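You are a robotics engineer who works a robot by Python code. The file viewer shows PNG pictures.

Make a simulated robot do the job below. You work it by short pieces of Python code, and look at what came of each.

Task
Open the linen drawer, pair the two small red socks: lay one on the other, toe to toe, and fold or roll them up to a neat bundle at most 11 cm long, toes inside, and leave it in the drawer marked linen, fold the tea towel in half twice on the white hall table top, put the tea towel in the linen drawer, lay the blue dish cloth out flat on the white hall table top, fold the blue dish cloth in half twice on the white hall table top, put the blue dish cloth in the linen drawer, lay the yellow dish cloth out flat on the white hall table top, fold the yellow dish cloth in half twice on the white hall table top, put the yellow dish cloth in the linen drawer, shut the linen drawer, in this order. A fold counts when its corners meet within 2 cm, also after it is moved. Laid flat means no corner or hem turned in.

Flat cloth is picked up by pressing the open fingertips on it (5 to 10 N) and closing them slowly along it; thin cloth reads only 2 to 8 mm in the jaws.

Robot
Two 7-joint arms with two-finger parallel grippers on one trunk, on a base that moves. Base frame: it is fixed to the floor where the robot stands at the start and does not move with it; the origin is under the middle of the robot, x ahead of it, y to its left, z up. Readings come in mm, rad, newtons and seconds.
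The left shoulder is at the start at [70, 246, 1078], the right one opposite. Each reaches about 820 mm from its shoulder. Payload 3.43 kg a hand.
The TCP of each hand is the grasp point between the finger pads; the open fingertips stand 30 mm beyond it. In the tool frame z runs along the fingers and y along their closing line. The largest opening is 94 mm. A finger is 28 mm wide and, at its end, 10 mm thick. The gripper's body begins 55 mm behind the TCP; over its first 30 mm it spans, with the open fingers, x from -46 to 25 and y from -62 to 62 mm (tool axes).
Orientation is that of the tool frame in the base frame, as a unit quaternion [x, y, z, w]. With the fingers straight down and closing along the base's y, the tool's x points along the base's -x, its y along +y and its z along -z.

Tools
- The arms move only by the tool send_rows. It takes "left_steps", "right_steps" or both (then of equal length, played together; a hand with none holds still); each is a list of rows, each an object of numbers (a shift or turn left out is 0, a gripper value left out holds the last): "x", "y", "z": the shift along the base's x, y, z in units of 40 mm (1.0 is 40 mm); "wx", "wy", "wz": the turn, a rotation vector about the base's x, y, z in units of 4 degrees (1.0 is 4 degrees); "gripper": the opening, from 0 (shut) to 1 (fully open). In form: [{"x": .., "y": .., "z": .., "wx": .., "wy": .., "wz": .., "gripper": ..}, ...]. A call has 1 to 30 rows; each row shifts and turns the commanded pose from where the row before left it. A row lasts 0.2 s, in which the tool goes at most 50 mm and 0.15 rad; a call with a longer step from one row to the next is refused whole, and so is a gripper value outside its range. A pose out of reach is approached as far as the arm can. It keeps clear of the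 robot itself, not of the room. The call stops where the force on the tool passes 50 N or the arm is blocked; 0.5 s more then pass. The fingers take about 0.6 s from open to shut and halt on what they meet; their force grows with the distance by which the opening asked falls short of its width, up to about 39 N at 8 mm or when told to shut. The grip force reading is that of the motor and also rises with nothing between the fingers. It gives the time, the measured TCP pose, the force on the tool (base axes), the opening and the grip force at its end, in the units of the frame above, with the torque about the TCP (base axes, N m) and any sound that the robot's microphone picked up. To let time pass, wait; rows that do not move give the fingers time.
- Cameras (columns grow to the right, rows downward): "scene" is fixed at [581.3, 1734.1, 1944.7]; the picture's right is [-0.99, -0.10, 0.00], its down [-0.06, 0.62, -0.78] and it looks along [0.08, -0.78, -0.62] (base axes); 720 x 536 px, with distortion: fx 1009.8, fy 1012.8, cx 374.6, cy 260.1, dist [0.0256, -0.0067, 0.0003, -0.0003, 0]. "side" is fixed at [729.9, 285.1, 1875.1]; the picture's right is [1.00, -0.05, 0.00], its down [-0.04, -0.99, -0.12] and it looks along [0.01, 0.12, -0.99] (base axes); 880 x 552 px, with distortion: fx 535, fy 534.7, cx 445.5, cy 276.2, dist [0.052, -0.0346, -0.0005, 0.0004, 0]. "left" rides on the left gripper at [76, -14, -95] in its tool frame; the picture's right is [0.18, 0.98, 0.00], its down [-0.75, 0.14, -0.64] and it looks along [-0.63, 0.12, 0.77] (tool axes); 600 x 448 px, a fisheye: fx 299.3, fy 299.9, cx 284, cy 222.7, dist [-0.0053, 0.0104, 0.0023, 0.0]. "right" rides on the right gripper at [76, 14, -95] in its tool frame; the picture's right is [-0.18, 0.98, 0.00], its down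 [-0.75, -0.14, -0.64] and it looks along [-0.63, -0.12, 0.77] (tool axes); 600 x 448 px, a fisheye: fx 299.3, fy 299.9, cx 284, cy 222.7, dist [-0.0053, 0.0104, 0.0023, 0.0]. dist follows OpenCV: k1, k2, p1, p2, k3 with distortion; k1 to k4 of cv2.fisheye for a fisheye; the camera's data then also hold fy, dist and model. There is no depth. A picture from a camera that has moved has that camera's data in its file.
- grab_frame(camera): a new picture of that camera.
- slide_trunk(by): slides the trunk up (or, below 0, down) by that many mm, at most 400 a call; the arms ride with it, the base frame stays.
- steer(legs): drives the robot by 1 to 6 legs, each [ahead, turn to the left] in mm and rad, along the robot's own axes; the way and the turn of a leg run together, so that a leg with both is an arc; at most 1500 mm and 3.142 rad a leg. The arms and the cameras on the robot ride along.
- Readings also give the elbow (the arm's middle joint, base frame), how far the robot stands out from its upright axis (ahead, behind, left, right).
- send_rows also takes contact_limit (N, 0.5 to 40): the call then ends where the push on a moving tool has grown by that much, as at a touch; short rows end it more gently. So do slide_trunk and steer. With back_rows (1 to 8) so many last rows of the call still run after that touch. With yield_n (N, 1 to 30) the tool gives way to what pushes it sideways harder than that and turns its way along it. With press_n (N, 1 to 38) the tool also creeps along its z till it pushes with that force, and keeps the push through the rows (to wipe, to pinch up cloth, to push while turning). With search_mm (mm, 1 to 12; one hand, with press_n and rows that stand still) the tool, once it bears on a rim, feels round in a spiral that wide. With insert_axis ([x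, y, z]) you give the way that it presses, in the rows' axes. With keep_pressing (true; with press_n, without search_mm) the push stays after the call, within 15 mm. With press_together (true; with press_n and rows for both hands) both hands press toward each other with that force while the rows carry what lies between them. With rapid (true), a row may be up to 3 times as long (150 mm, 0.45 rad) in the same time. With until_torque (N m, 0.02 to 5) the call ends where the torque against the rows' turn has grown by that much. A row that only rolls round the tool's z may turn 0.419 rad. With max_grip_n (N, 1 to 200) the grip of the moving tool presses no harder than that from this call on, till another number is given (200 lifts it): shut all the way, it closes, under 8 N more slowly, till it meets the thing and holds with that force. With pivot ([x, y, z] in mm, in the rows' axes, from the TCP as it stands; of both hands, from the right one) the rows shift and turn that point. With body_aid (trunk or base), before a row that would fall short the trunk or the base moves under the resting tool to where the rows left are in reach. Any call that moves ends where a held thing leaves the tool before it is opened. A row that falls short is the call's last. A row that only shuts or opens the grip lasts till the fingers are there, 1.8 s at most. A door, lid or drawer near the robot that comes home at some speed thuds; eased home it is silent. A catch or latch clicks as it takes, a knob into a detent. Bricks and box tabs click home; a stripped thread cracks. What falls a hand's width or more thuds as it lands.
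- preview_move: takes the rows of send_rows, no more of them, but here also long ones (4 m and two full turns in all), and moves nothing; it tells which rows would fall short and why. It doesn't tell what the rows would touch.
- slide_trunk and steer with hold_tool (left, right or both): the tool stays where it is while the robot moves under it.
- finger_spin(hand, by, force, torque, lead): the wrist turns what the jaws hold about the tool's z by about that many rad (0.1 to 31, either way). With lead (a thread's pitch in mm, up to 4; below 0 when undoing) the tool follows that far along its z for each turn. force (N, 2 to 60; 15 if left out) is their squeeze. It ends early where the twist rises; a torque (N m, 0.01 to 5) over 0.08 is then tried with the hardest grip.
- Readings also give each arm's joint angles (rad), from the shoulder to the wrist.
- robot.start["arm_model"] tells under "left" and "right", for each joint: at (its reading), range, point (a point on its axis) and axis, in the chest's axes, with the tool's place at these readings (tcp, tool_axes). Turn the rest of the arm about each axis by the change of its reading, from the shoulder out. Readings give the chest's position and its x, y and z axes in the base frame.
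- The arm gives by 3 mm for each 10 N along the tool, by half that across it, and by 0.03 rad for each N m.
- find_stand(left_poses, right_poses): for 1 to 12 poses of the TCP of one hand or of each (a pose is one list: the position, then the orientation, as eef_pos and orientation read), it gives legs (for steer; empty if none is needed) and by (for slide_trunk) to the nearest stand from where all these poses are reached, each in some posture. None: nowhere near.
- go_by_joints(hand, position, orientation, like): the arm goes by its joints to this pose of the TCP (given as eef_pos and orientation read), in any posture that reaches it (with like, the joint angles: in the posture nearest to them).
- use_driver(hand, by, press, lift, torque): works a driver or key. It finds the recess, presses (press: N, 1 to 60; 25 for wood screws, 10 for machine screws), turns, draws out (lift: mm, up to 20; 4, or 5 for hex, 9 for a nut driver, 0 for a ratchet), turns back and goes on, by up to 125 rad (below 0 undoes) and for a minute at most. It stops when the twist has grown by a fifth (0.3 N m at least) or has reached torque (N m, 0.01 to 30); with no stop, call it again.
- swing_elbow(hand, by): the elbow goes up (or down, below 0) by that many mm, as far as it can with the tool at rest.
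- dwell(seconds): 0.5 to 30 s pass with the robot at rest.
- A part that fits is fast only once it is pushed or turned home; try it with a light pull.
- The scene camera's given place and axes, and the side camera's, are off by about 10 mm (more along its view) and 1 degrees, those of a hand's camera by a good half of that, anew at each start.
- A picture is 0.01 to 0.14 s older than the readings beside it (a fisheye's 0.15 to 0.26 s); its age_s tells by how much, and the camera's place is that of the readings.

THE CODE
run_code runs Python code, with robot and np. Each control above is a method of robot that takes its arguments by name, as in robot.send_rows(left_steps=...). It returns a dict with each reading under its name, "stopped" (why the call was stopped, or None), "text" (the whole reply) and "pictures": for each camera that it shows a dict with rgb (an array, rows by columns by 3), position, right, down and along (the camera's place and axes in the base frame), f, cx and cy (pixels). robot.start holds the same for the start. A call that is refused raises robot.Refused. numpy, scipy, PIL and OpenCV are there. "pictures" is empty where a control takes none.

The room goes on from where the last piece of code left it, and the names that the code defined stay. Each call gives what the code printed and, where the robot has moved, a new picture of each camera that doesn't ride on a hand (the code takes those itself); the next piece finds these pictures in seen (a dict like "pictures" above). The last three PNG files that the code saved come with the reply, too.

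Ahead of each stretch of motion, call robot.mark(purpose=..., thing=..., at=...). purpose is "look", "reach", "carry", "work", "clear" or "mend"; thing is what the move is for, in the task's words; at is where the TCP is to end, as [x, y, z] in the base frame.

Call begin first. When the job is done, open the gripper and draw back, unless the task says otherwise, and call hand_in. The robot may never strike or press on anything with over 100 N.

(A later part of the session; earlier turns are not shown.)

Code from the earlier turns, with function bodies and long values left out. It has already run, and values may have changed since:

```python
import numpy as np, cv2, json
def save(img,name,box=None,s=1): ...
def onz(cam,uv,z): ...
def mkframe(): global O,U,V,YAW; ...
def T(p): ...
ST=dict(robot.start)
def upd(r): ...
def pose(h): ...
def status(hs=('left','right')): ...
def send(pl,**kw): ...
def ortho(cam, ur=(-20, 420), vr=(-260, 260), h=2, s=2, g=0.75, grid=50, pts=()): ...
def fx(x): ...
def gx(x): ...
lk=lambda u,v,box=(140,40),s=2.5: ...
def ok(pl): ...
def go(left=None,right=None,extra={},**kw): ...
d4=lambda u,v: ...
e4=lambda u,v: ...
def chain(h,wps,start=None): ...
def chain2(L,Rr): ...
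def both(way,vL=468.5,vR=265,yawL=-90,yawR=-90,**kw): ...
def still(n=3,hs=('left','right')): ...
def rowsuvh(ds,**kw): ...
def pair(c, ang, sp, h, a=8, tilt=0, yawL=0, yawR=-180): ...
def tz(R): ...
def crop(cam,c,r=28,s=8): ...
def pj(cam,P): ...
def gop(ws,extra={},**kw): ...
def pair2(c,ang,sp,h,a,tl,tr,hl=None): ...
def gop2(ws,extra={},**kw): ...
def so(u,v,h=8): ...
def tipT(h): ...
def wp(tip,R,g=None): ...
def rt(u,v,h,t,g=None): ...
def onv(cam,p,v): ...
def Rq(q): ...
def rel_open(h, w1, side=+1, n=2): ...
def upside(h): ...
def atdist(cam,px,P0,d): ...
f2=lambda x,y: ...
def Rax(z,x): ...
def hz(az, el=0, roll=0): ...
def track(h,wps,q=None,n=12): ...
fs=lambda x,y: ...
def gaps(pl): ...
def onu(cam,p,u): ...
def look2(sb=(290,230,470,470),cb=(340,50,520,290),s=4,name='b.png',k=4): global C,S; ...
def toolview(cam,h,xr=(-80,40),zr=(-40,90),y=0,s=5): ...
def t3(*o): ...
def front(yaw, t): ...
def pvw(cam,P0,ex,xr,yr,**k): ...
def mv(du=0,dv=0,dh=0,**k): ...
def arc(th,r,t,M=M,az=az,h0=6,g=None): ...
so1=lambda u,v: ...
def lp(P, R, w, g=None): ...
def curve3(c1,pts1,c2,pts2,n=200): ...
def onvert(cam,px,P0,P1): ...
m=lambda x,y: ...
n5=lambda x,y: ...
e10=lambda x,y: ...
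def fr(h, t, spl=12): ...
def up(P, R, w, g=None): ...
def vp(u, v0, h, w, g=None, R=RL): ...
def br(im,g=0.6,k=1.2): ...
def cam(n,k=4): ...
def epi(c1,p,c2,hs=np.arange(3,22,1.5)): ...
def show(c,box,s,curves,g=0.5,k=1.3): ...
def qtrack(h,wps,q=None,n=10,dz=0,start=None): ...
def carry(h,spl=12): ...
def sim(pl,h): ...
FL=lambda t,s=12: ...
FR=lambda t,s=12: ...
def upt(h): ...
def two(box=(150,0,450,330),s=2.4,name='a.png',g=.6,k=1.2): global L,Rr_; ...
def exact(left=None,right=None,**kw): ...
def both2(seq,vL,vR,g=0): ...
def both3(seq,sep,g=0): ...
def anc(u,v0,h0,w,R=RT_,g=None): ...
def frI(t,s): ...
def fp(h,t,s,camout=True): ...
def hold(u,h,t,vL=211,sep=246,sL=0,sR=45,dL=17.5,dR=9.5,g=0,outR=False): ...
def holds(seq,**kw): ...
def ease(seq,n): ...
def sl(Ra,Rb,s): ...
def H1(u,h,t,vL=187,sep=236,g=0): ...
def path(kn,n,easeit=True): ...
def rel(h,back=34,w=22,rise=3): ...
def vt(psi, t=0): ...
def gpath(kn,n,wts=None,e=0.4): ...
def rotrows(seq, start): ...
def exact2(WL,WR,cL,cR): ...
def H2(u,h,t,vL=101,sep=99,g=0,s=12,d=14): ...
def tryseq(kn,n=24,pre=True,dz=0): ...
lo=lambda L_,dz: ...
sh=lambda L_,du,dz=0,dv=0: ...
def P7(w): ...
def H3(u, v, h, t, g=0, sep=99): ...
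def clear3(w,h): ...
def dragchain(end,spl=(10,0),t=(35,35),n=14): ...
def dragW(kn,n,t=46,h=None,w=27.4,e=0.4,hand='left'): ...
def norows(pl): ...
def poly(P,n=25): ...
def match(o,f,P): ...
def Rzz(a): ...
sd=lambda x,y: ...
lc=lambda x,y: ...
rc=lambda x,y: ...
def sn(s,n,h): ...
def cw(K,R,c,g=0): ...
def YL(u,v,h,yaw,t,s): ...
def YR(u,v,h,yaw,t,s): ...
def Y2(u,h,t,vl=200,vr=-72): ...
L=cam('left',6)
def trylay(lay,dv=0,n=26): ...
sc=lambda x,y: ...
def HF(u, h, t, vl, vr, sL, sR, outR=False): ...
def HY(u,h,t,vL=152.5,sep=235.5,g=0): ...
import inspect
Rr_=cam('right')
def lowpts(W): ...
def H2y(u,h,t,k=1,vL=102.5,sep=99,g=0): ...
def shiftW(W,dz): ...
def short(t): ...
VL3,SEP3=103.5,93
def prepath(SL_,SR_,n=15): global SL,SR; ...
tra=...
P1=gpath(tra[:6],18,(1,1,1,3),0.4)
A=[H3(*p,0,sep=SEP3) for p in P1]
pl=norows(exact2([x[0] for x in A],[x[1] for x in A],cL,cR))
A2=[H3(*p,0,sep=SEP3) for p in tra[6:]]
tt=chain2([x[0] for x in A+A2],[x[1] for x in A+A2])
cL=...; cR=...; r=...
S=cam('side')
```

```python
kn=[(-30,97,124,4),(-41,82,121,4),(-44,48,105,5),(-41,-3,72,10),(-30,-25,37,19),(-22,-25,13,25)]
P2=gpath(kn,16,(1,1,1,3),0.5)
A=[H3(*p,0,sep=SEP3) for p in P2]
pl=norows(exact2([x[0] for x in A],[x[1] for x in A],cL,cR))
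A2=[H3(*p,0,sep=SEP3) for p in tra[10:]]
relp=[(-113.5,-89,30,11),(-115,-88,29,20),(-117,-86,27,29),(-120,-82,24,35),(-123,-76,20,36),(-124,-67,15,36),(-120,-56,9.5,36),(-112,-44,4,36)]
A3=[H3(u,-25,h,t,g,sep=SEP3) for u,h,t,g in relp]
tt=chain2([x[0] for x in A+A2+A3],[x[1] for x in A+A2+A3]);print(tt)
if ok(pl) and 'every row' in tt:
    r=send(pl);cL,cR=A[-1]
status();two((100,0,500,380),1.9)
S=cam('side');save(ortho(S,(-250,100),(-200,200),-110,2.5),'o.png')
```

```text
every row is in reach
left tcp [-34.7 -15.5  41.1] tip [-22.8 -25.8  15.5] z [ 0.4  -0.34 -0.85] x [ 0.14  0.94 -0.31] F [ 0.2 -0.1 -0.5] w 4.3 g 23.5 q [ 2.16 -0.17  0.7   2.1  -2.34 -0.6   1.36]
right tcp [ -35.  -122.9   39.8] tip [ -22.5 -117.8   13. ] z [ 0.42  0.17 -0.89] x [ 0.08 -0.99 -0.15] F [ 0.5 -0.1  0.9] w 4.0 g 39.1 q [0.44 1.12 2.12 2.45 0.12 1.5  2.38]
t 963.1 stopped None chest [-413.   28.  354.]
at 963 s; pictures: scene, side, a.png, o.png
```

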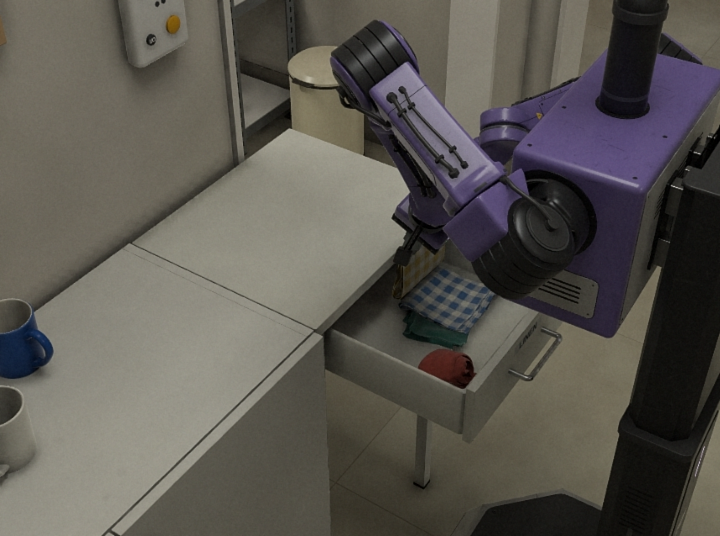

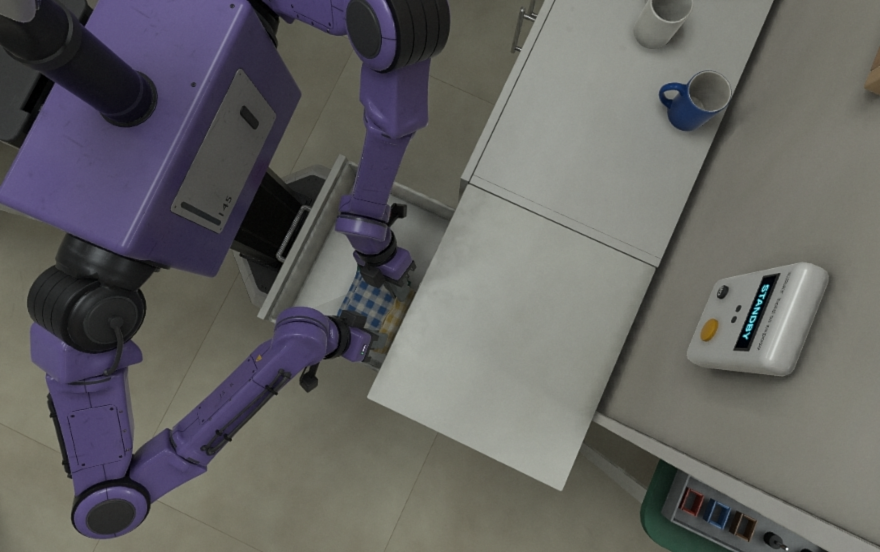

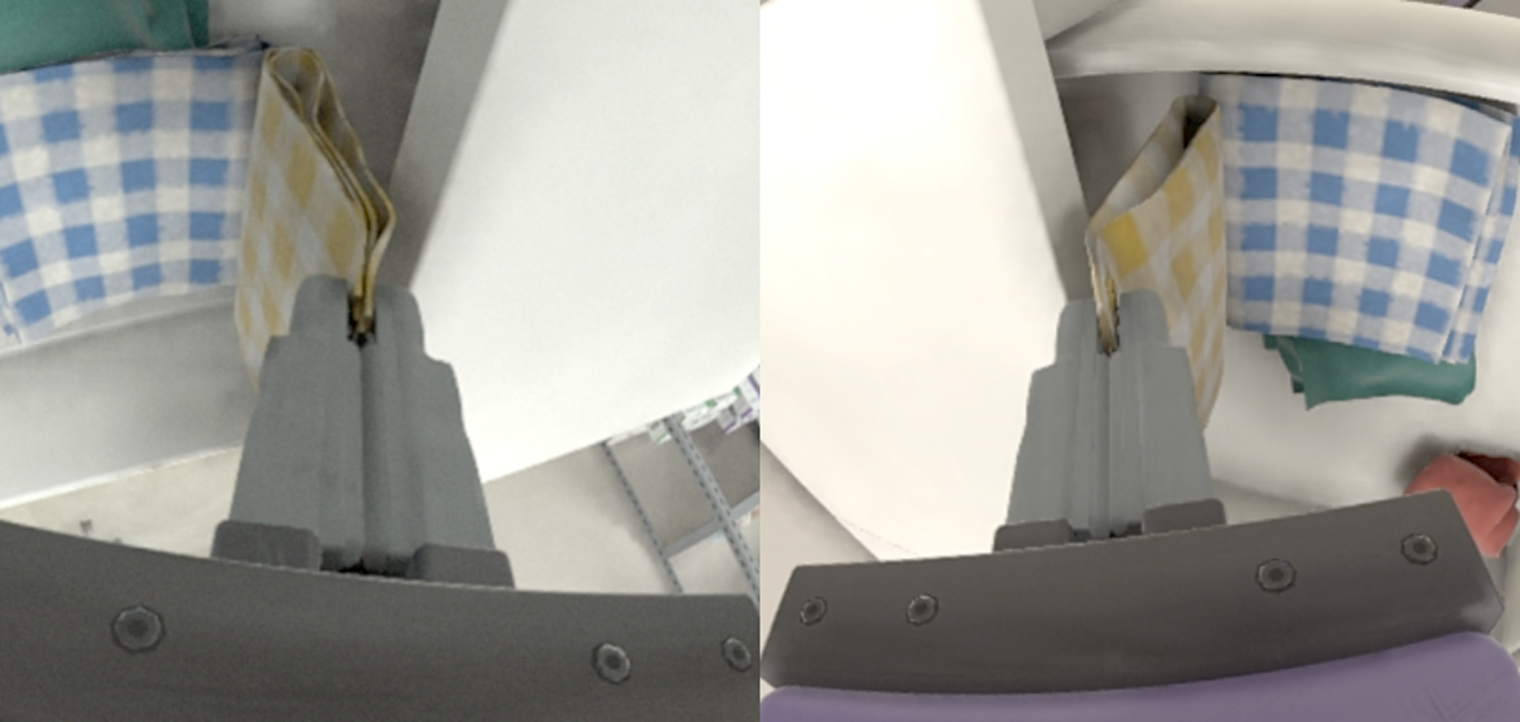

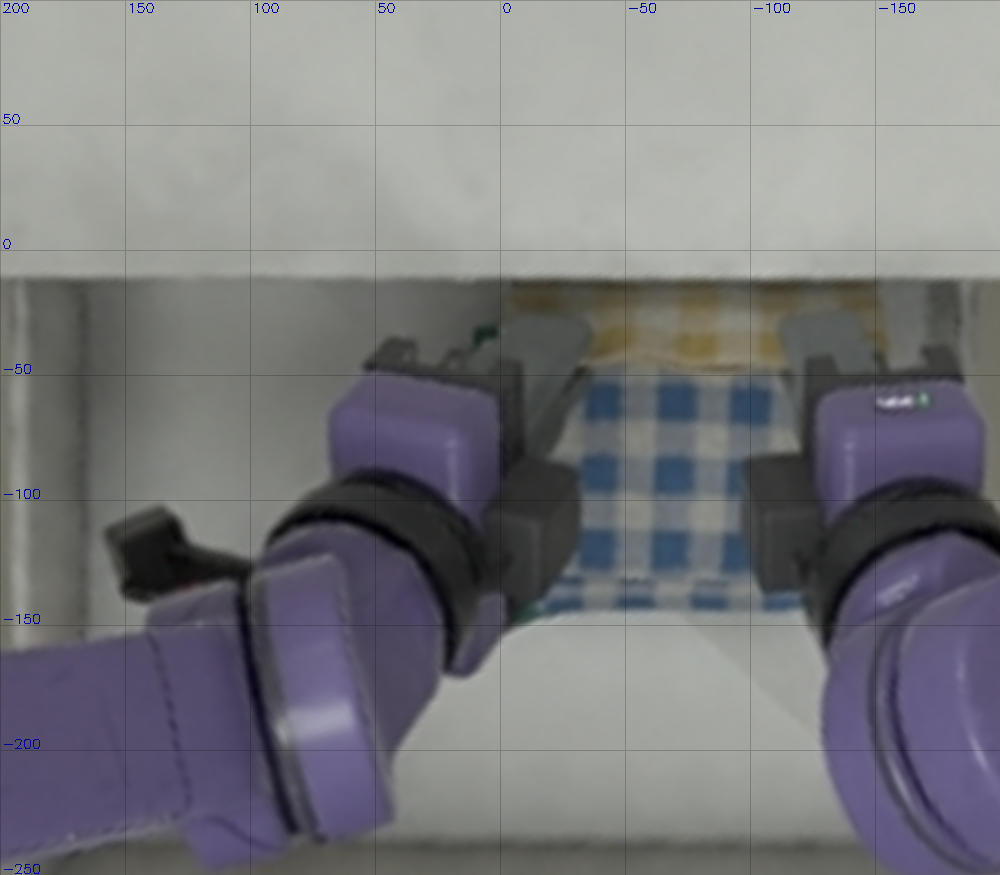

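```python
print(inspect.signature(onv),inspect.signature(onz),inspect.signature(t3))
two((170,0,350,130),4.2)
for px in [(256,25),(243,29),(270,30),(239.5,22)]:
    print(px,[np.round(onv(L,px,v),1) for v in (-5,-10)])
for px in [(100+(1196-760)/1.9,96/1.9),(100+(1200-760)/1.9,74/1.9)]:
    print(px,[np.round(onv(Rr_,px,v),1) for v in (-143,-147)])
C=cam('scene');save(br(C['rgb'],.6,1.2)[230:360,370:510],'c.png',s=6)
```

```text
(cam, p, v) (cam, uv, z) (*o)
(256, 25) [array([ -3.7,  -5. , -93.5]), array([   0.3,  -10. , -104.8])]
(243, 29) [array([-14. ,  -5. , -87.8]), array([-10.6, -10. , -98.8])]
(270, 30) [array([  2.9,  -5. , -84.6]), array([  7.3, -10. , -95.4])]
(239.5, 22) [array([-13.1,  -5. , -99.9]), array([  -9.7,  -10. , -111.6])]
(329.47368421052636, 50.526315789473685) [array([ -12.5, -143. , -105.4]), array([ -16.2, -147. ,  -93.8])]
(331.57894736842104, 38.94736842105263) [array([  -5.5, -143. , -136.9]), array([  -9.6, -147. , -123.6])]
at 963 s; pictures: a.png, c.png
```

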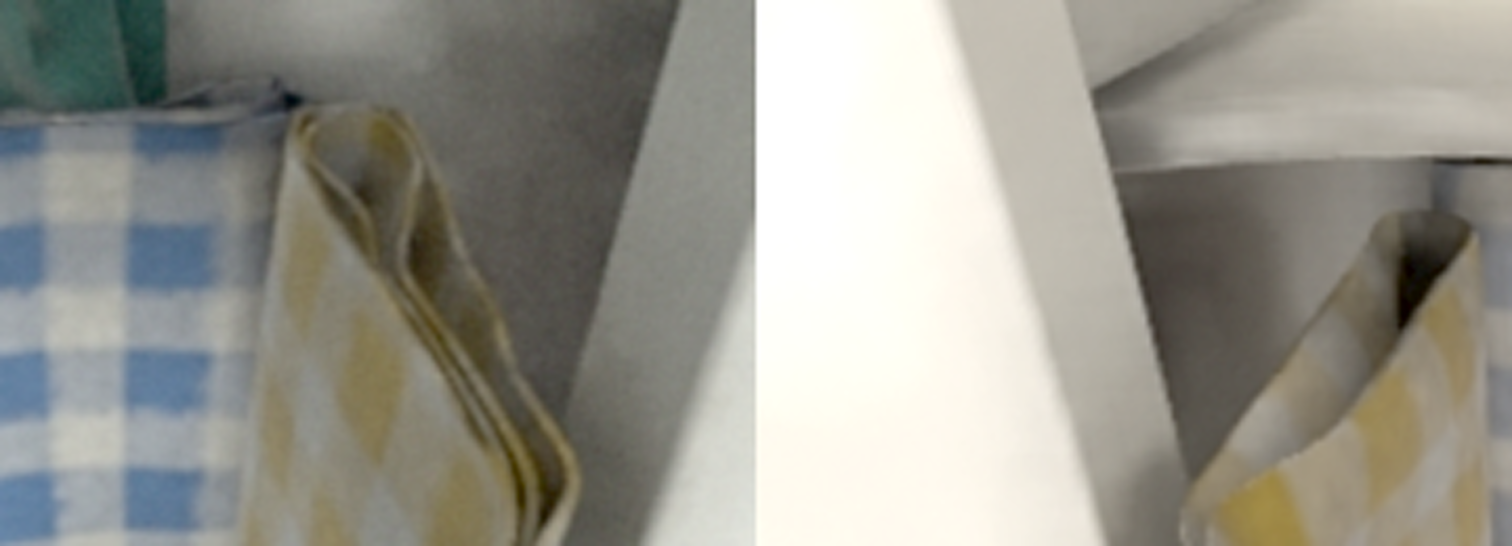

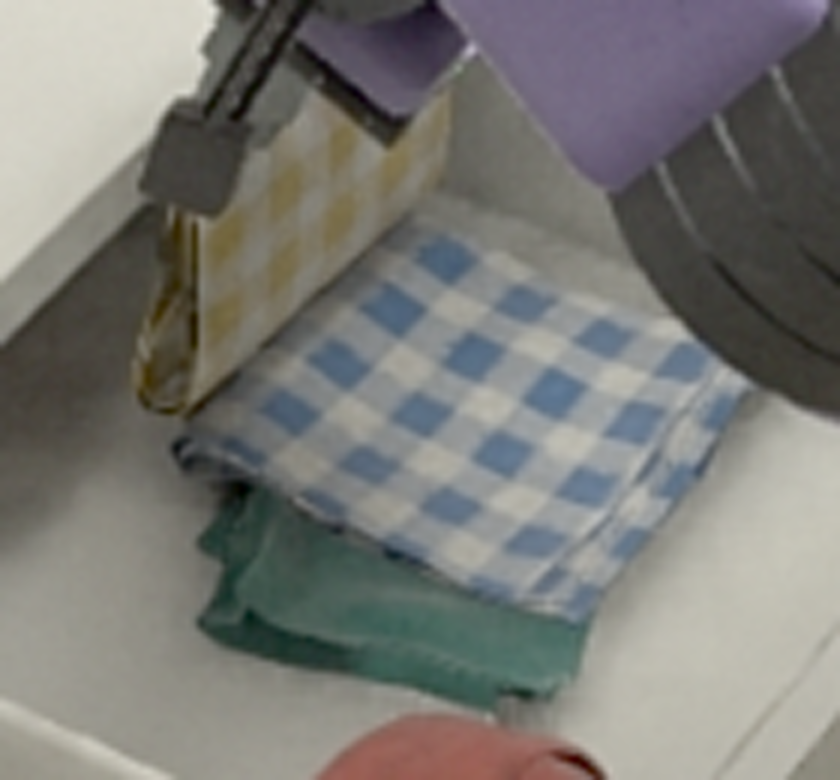

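```python
kn=[(-22,-25,13,25),(-29,-25,6,26),(-33,-25.5,-6,27),(-58,-26,-24,28),(-91,-26,-52,28),(-110,-26,-76,29),(-119,-26,-90,30)]
P3=gpath(kn,18,(1,1,1,3),0.5)
A=[H3(*p,0,sep=SEP3) for p in P3]
pl=norows(exact2([x[0] for x in A],[x[1] for x in A],cL,cR))
relp=[(-119.5,-90,30,11),(-121,-89,29,20),(-123,-87,27,29),(-126,-83,24,35),(-129,-77,20,36),(-130,-68,15,36),(-126,-57,9.5,36),(-118,-45,4,36)]
A3=[H3(u,-26,h,t,g,sep=SEP3) for u,h,t,g in relp]
tt=chain2([x[0] for x in A+A3],[x[1] for x in A+A3]);print(tt)
if ok(pl) and 'every row' in tt:
    robot.mark(purpose='carry',thing='yellow dish cloth',at=list(map(float,A[-1][1][0])))
    r=send(pl);cL,cR=A[-1]
status();two((100,0,500,380),1.9)
S=cam('side');save(ortho(S,(-250,50),(-200,200),-105,2.5),'o.png')
```

```text
every row is in reach
left tcp [-134.3  -15.8  -63.5] tip [-120.3  -26.   -88. ] z [ 0.47 -0.34 -0.81] x [ 0.17  0.94 -0.3 ] F [ 0.4 -0.6 -1. ] w 4.3 g 23.7 q [ 1.6  -0.19  0.66  2.07 -2.45 -1.26  1.56]
right tcp [-133.9 -124.1  -64.9] tip [-119.1 -119.   -90.5] z [ 0.5   0.17 -0.85] x [ 0.09 -0.99 -0.15] F [0.7 0.1 1.2] w 4.0 g 39.0 q [ 0.1   1.13  1.87  2.4  -0.51  1.27  2.74]
t 967.6 stopped None chest [-413.   28.  355.]
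at 968 s; pictures: scene, side, a.png, o.png
```

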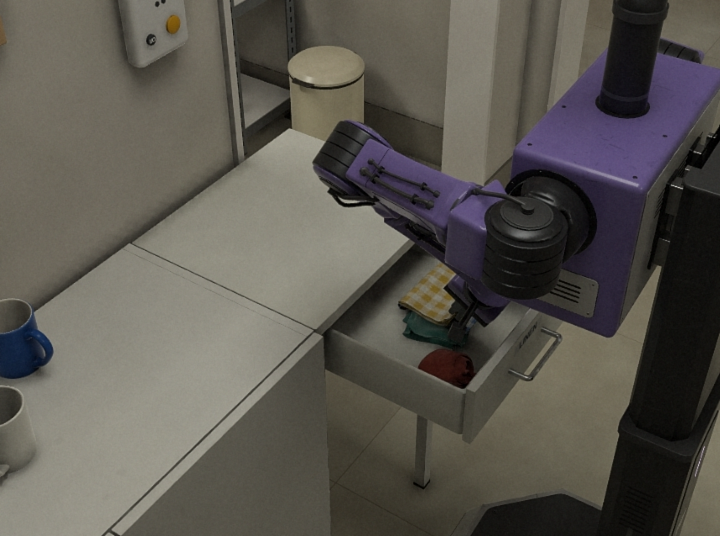

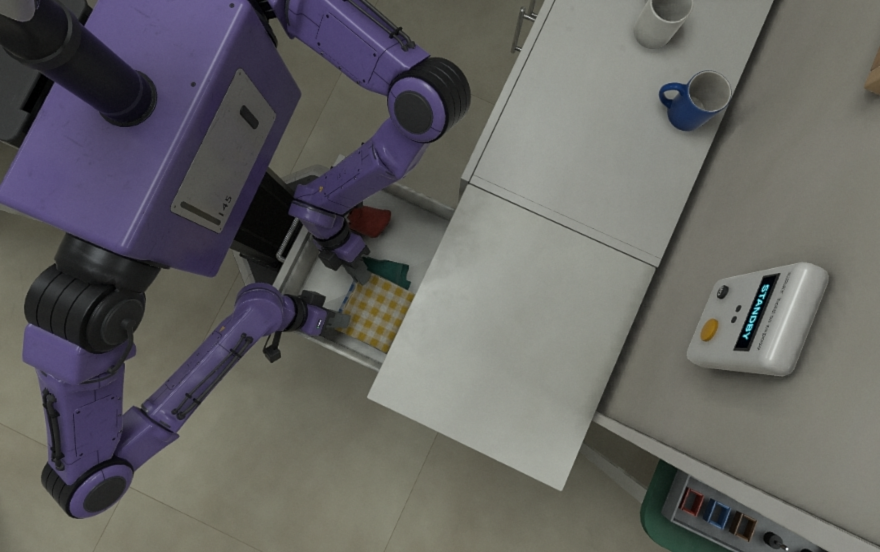

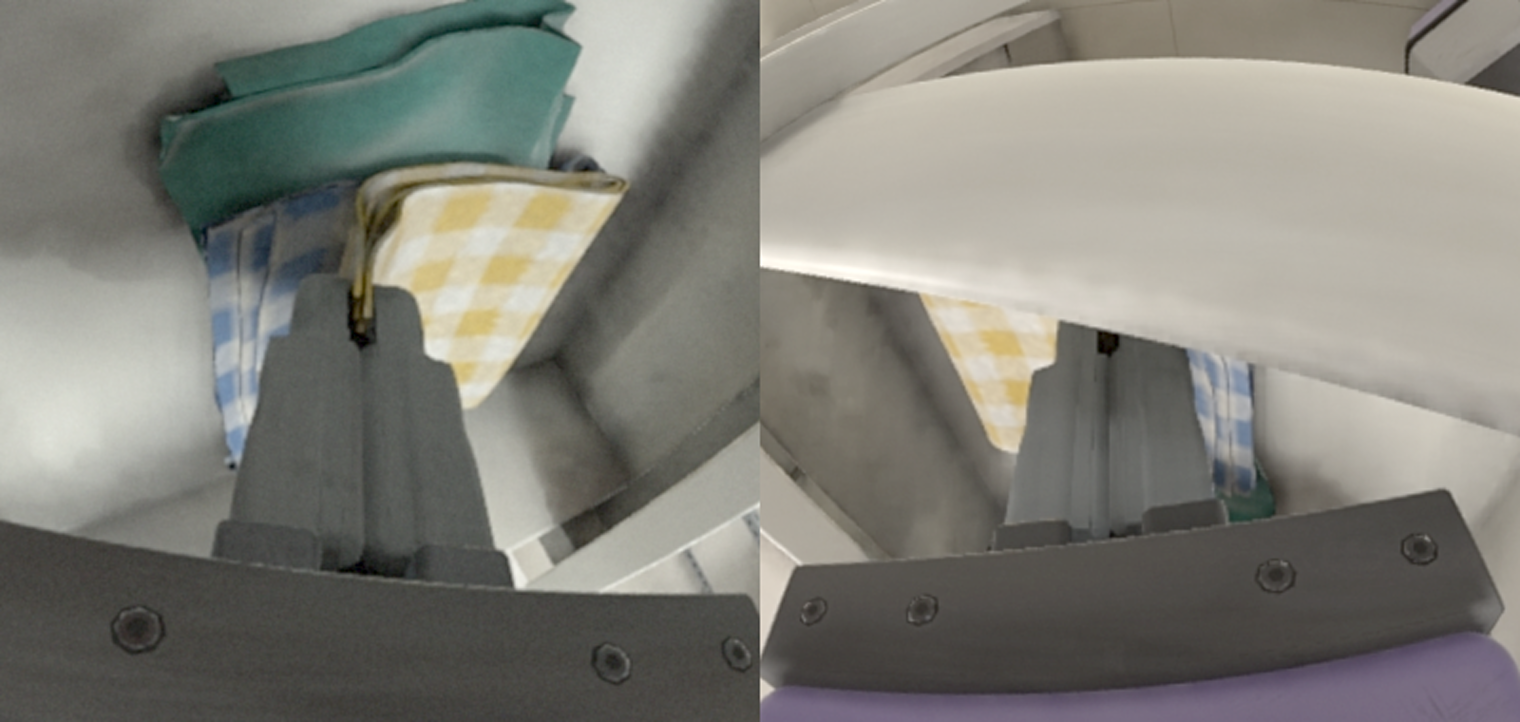

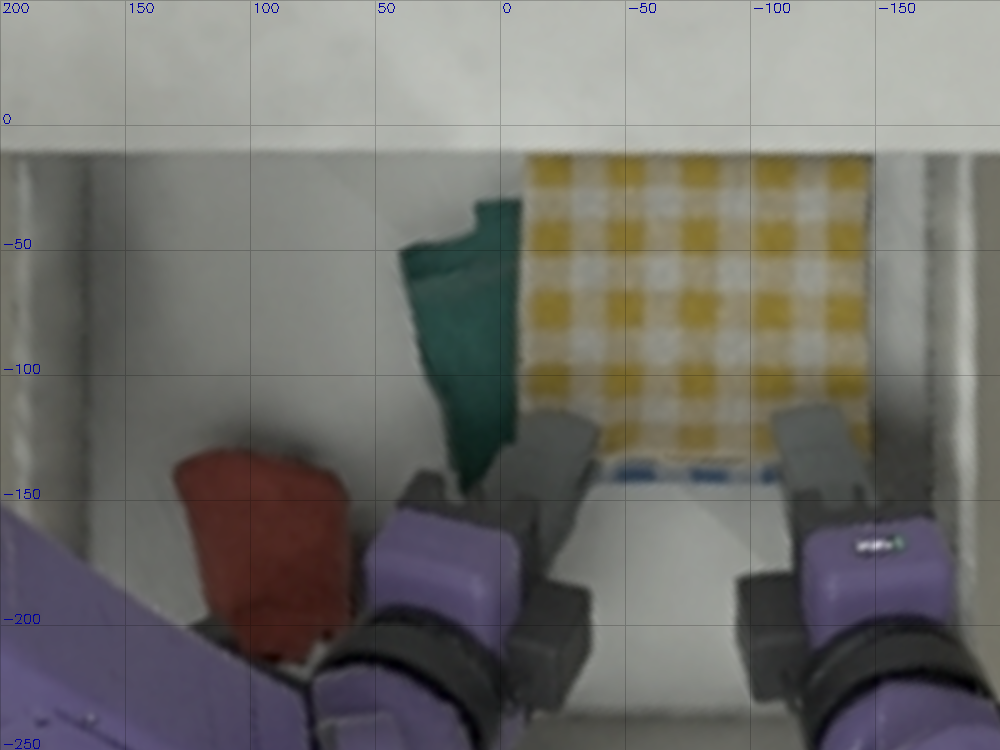

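```python
pl=exact2([x[0] for x in A3],[x[1] for x in A3],cL,cR)
if ok(pl):
    robot.mark(purpose='clear',thing='yellow dish cloth',at=list(map(float,A3[-1][1][0])))
    r=send(pl);cL,cR=A3[-1]
status();two((100,0,500,380),1.9)
S=cam('side');save(ortho(S,(-250,50),(-200,200),-105,2.5),'o.png')
```

```text
left tcp [-120.   -16.5  -14. ] tip [-118.1  -26.7  -42.2] z [ 0.07 -0.34 -0.94] x [ 0.02  0.94 -0.34] F [-0.1 -0.7 -0.9] w 35.3 g 0.0 q [ 1.94 -0.11  0.72  2.08 -2.1  -0.45  1.05]
right tcp [-120.7 -124.6  -15.9] tip [-118.5 -119.4  -45.4] z [ 0.07  0.17 -0.98] x [ 0.01 -0.98 -0.17] F [-0.   0.7 -0.6] w 34.9 g 0.1 q [0.36 1.13 2.05 2.42 0.32 1.54 2.36]
t 974.8 stopped None chest [-414.   28.  354.]
at 975 s; pictures: scene, side, a.png, o.png
```

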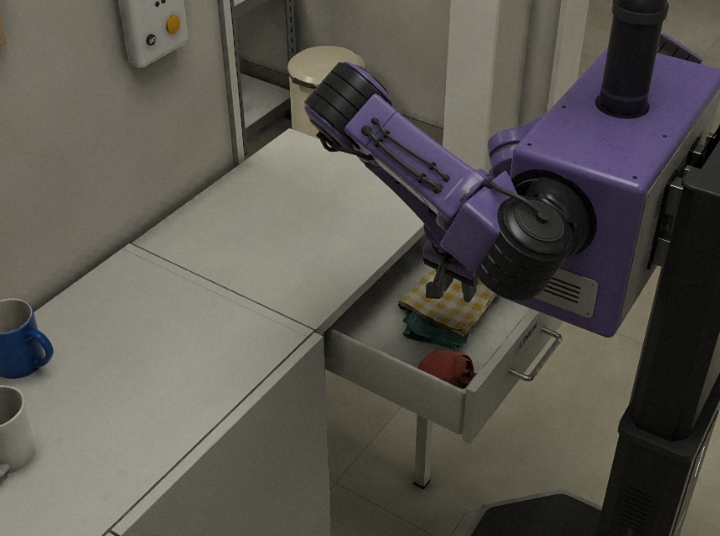

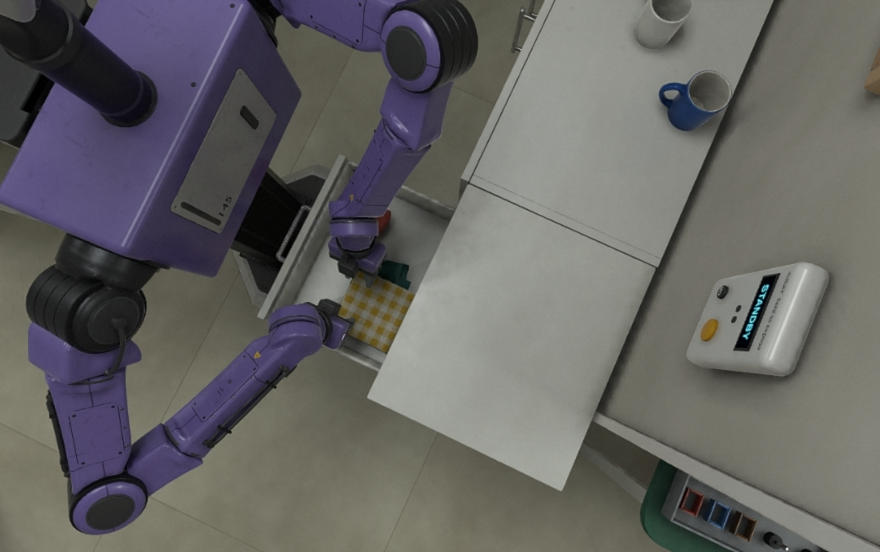

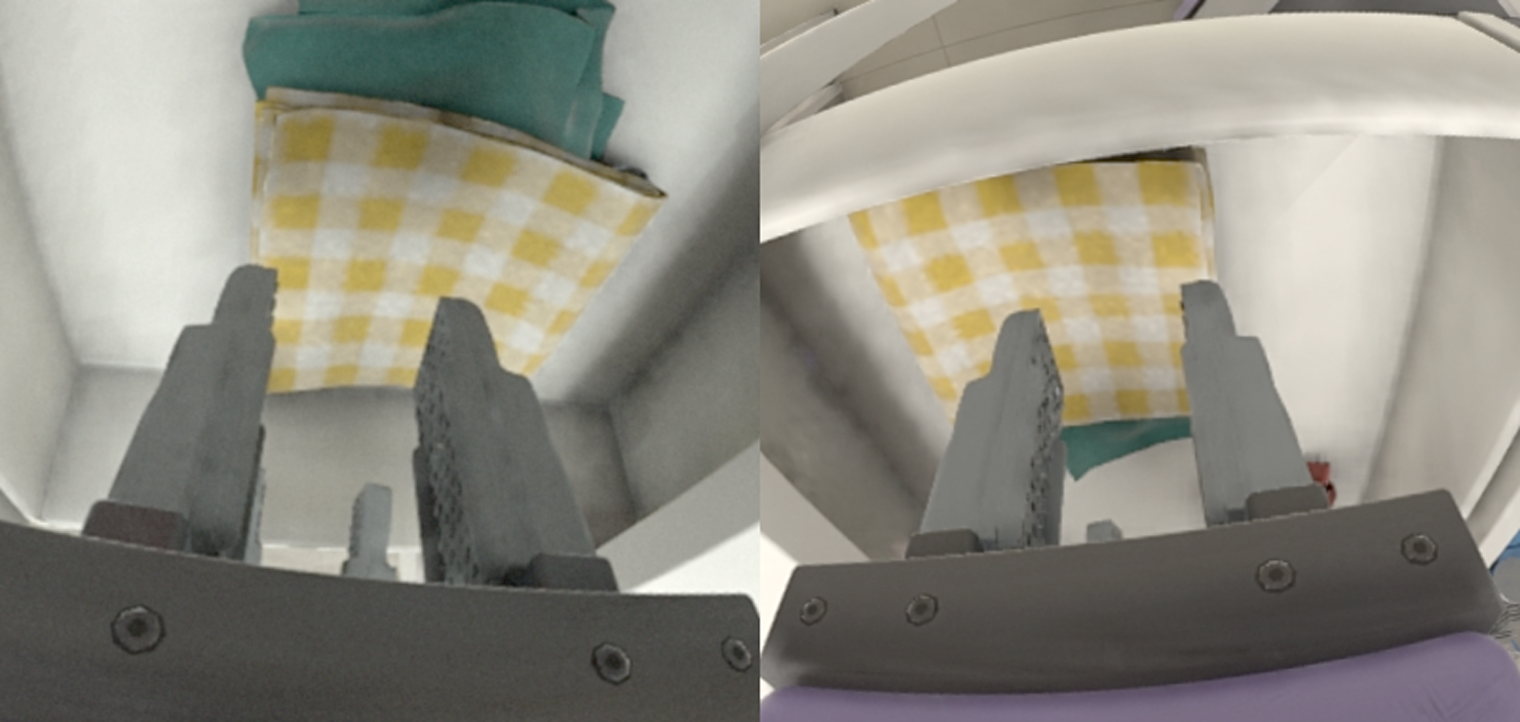

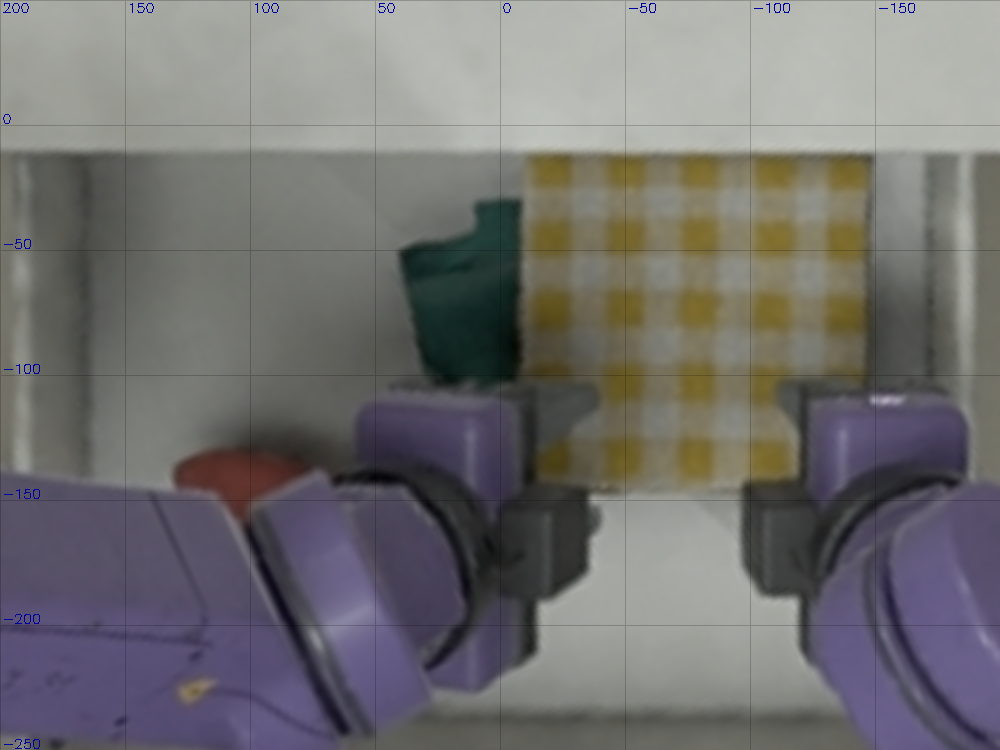

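```python
L=cam('left',8);save(br(L['rgb'],.55,1.3)[0:130,200:470],'a.png',s=5.5)
save(ortho(L,(-190,20),(-60,90),-112,6,g=.55,grid=20),'o.png')
C=cam('scene',8);save(br(C['rgb'],.55,1.4)[260:400,380:510],'c.png',s=7)
```

```text
at 975 s; pictures: a.png, o.png, c.png
```

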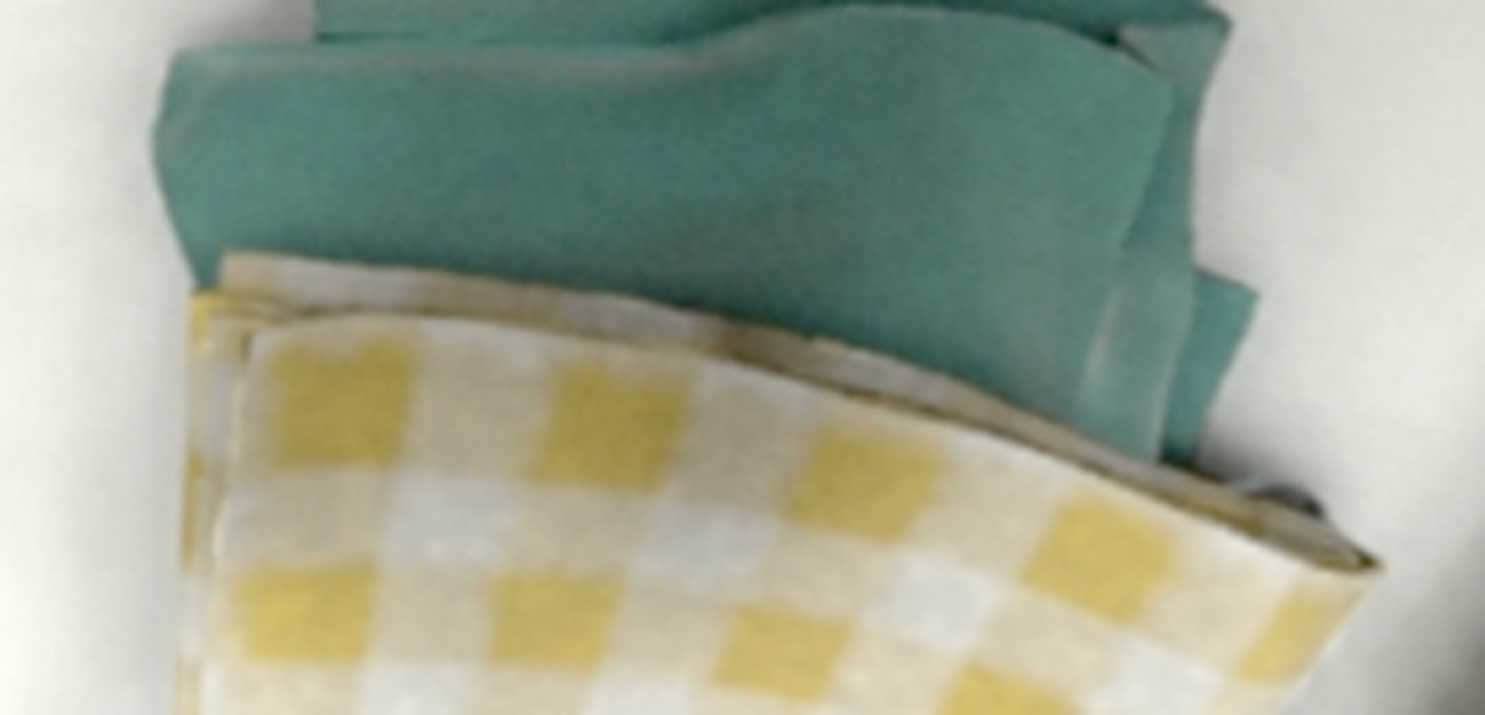

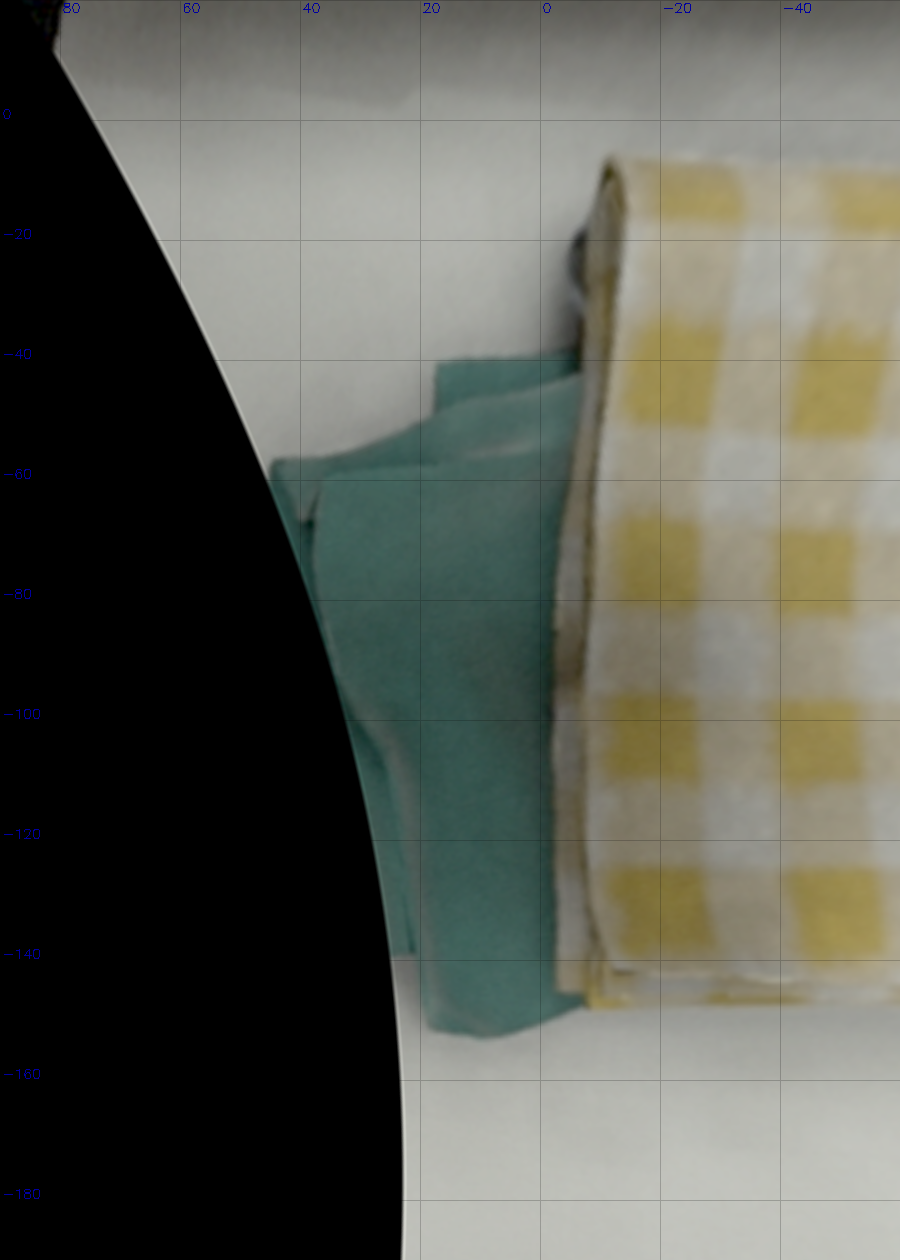

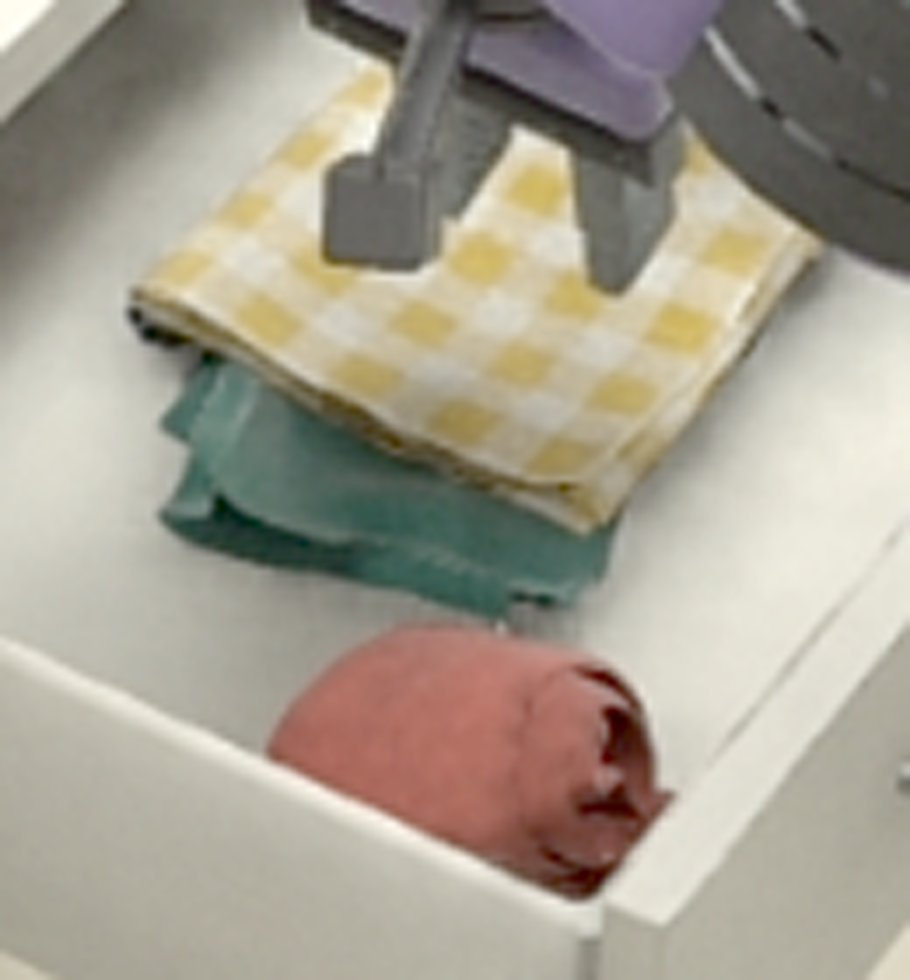

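```python
hx=np.array(ST['chest x']) if 'chest x' in ST else None
print([k for k in ST.keys()])
BACK,UP=190,50
hd=np.array([np.cos(np.radians(1.9)),np.sin(np.radians(1.9))])
def emu(u,v,h): return (u+BACK*hd[0],v+BACK*hd[1],h-UP)
for t_,s_ in [(50,14),(55,12),(45,16)]:
    kn=[(-306,-25,-8,20,18),(-296,-10,-32,40,15),(-282,0,-48,t_,s_),(-200,0,-48,t_,s_),(-100,0,-48,t_,s_),(0,0,-48,t_,s_),(-100,0,-20,t_,s_)]
    print(t_,s_,chain('left',[wp(emu(u,v,h),fp('left',t,s),0) for u,v,h,t,s in kn]))
```

```text
['stopped', 'text', 'time', 'left_eef_pos', 'left_orientation', 'left_wrist_force', 'left_torque', 'left_grip_width', 'left_grasp_force', 'left_joint angles', 'left_elbow', 'right_eef_pos', 'right_orientation', 'right_wrist_force', 'right_torque', 'right_grip_width', 'right_grasp_force', 'right_joint angles', 'right_elbow', 'trunk travel left (down, up)', 'robot x, y, heading', 'stands out', 'chest position', 'chest axes', 'pictures', 'arm_model', "left joints allow a turn about the tool's z of", 'left_mean force', 'right_mean force', 'cut short', "right joints allow a turn about the tool's z of", 'right_still pressing with', 'left hand out of reach, approached as far as the arm can', 'right hand out of reach, approached as far as the arm can', 'stops so far', 'stopped in row 7 (right hand)', 'stopped in row 6 (left hand)']
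50 14 every row is in reach
55 12 every row is in reach
45 16 every row is in reach
at 975 s; pictures: scene, side
```

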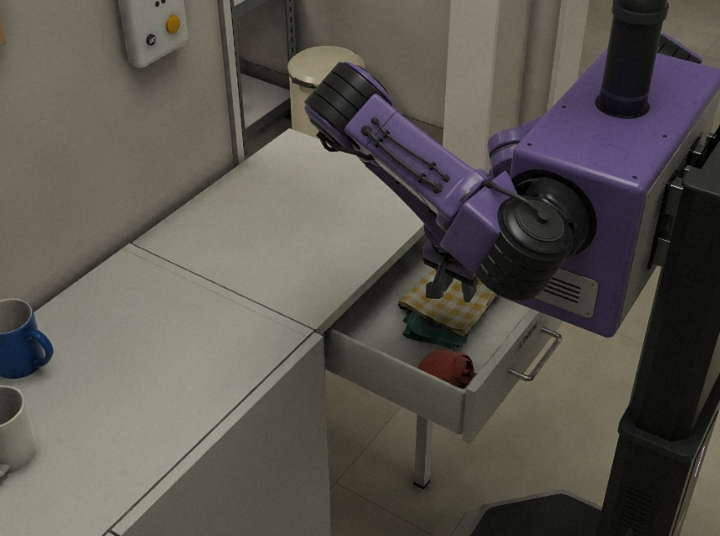

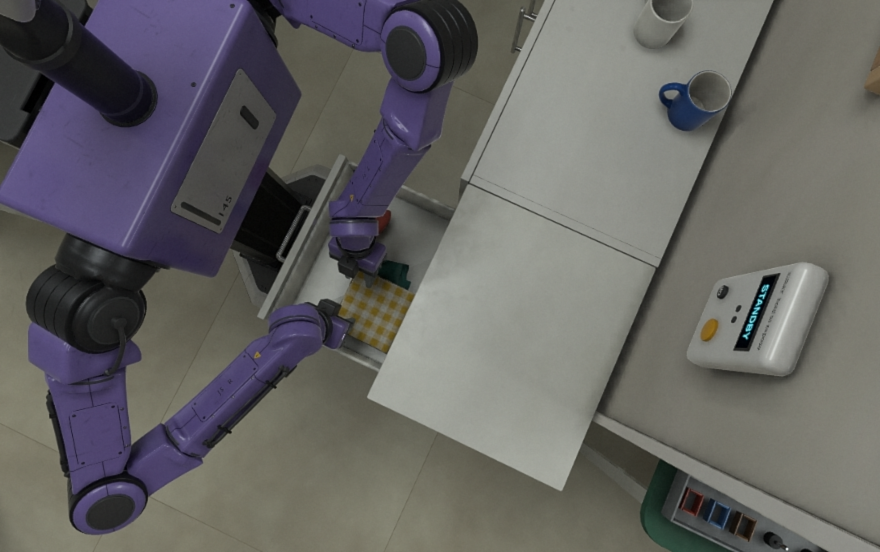

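```python
print(ST['trunk travel left (down, up)'],ST['robot x, y, heading'],ST['stands out'],np.degrees(YAW))
print('elbows',T(ST['left_elbow']).round(),T(ST['right_elbow']).round())
C=cam('scene')
for px in [(483,228),(445,200),(510,190),(560,150)]:
    p=onz(C,px,0);print(px,np.round(p),np.round(T(p)))
two((0,0,600,448),1.25)
```

```text
[-781.0, 59.0] [322.4, 590.1, -0.439] [410.0, 270.0, 310.0, 570.0] -27.358308556629066
elbows [-76. 236. 437.] [-262. -464.  222.]
(483, 228) [ 489. -839.    0.] [  387. -1169.  -847.]
(445, 200) [ 618. -976.   -0.] [  564. -1232.  -847.]
(510, 190) [  405. -1059.     0.] [  413. -1403.  -847.]
(560, 150) [  230. -1324.     0.] [  380. -1720.  -847.]
at 975 s; pictures: a.png
```

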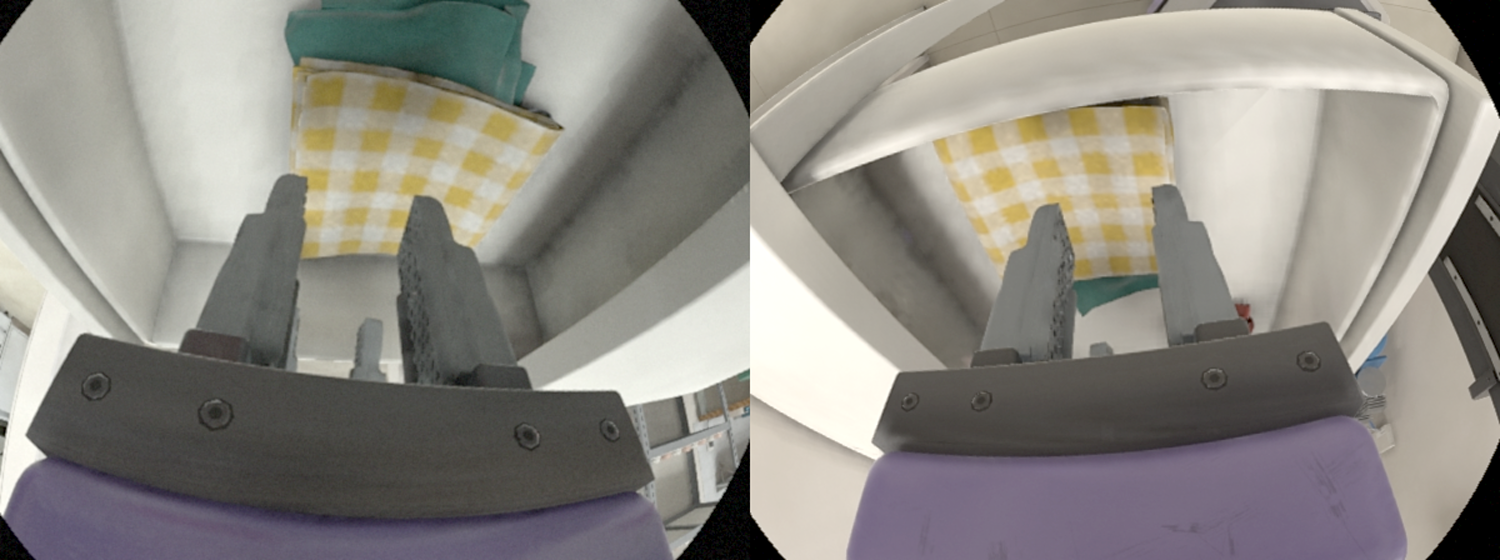

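```python
robot.mark(purpose='reach',thing='linen drawer',at=list(map(float,wp((-282,0,-48),fp('left',55,12))[0])))
r=upd(robot.slide_trunk(by=50));print(r['stopped'])
r=upd(robot.steer(legs=[[-190,0]]));print(r['stopped'],ST['robot x, y, heading'])
status();two((0,0,600,448),1.25)
S=cam('side');save(ortho(S,(-360,50),(-220,220),-25,2.2),'o.png')
```

```text
None
None [156.3, 673.1, -0.447]
left tcp [-312.6  -23.8   36.3] tip [-310.6  -34.     8.1] z [ 0.07 -0.34 -0.94] x [ 0.03  0.94 -0.34] F [ 0.5  0.3 -0.8] w 35.3 g 0.1 q [ 1.95 -0.11  0.71  2.08 -2.1  -0.45  1.06]
right tcp [-313.9 -132.6   34.4] tip [-311.6 -127.4    4.9] z [ 0.08  0.17 -0.98] x [ 0.01 -0.98 -0.17] F [0.4 0.4 0.1] w 34.9 g 0.0 q [0.35 1.13 2.05 2.42 0.31 1.54 2.36]
t 978.0 stopped None chest [-606.   21.  404.]
at 978 s; pictures: scene, side, a.png, o.png
```

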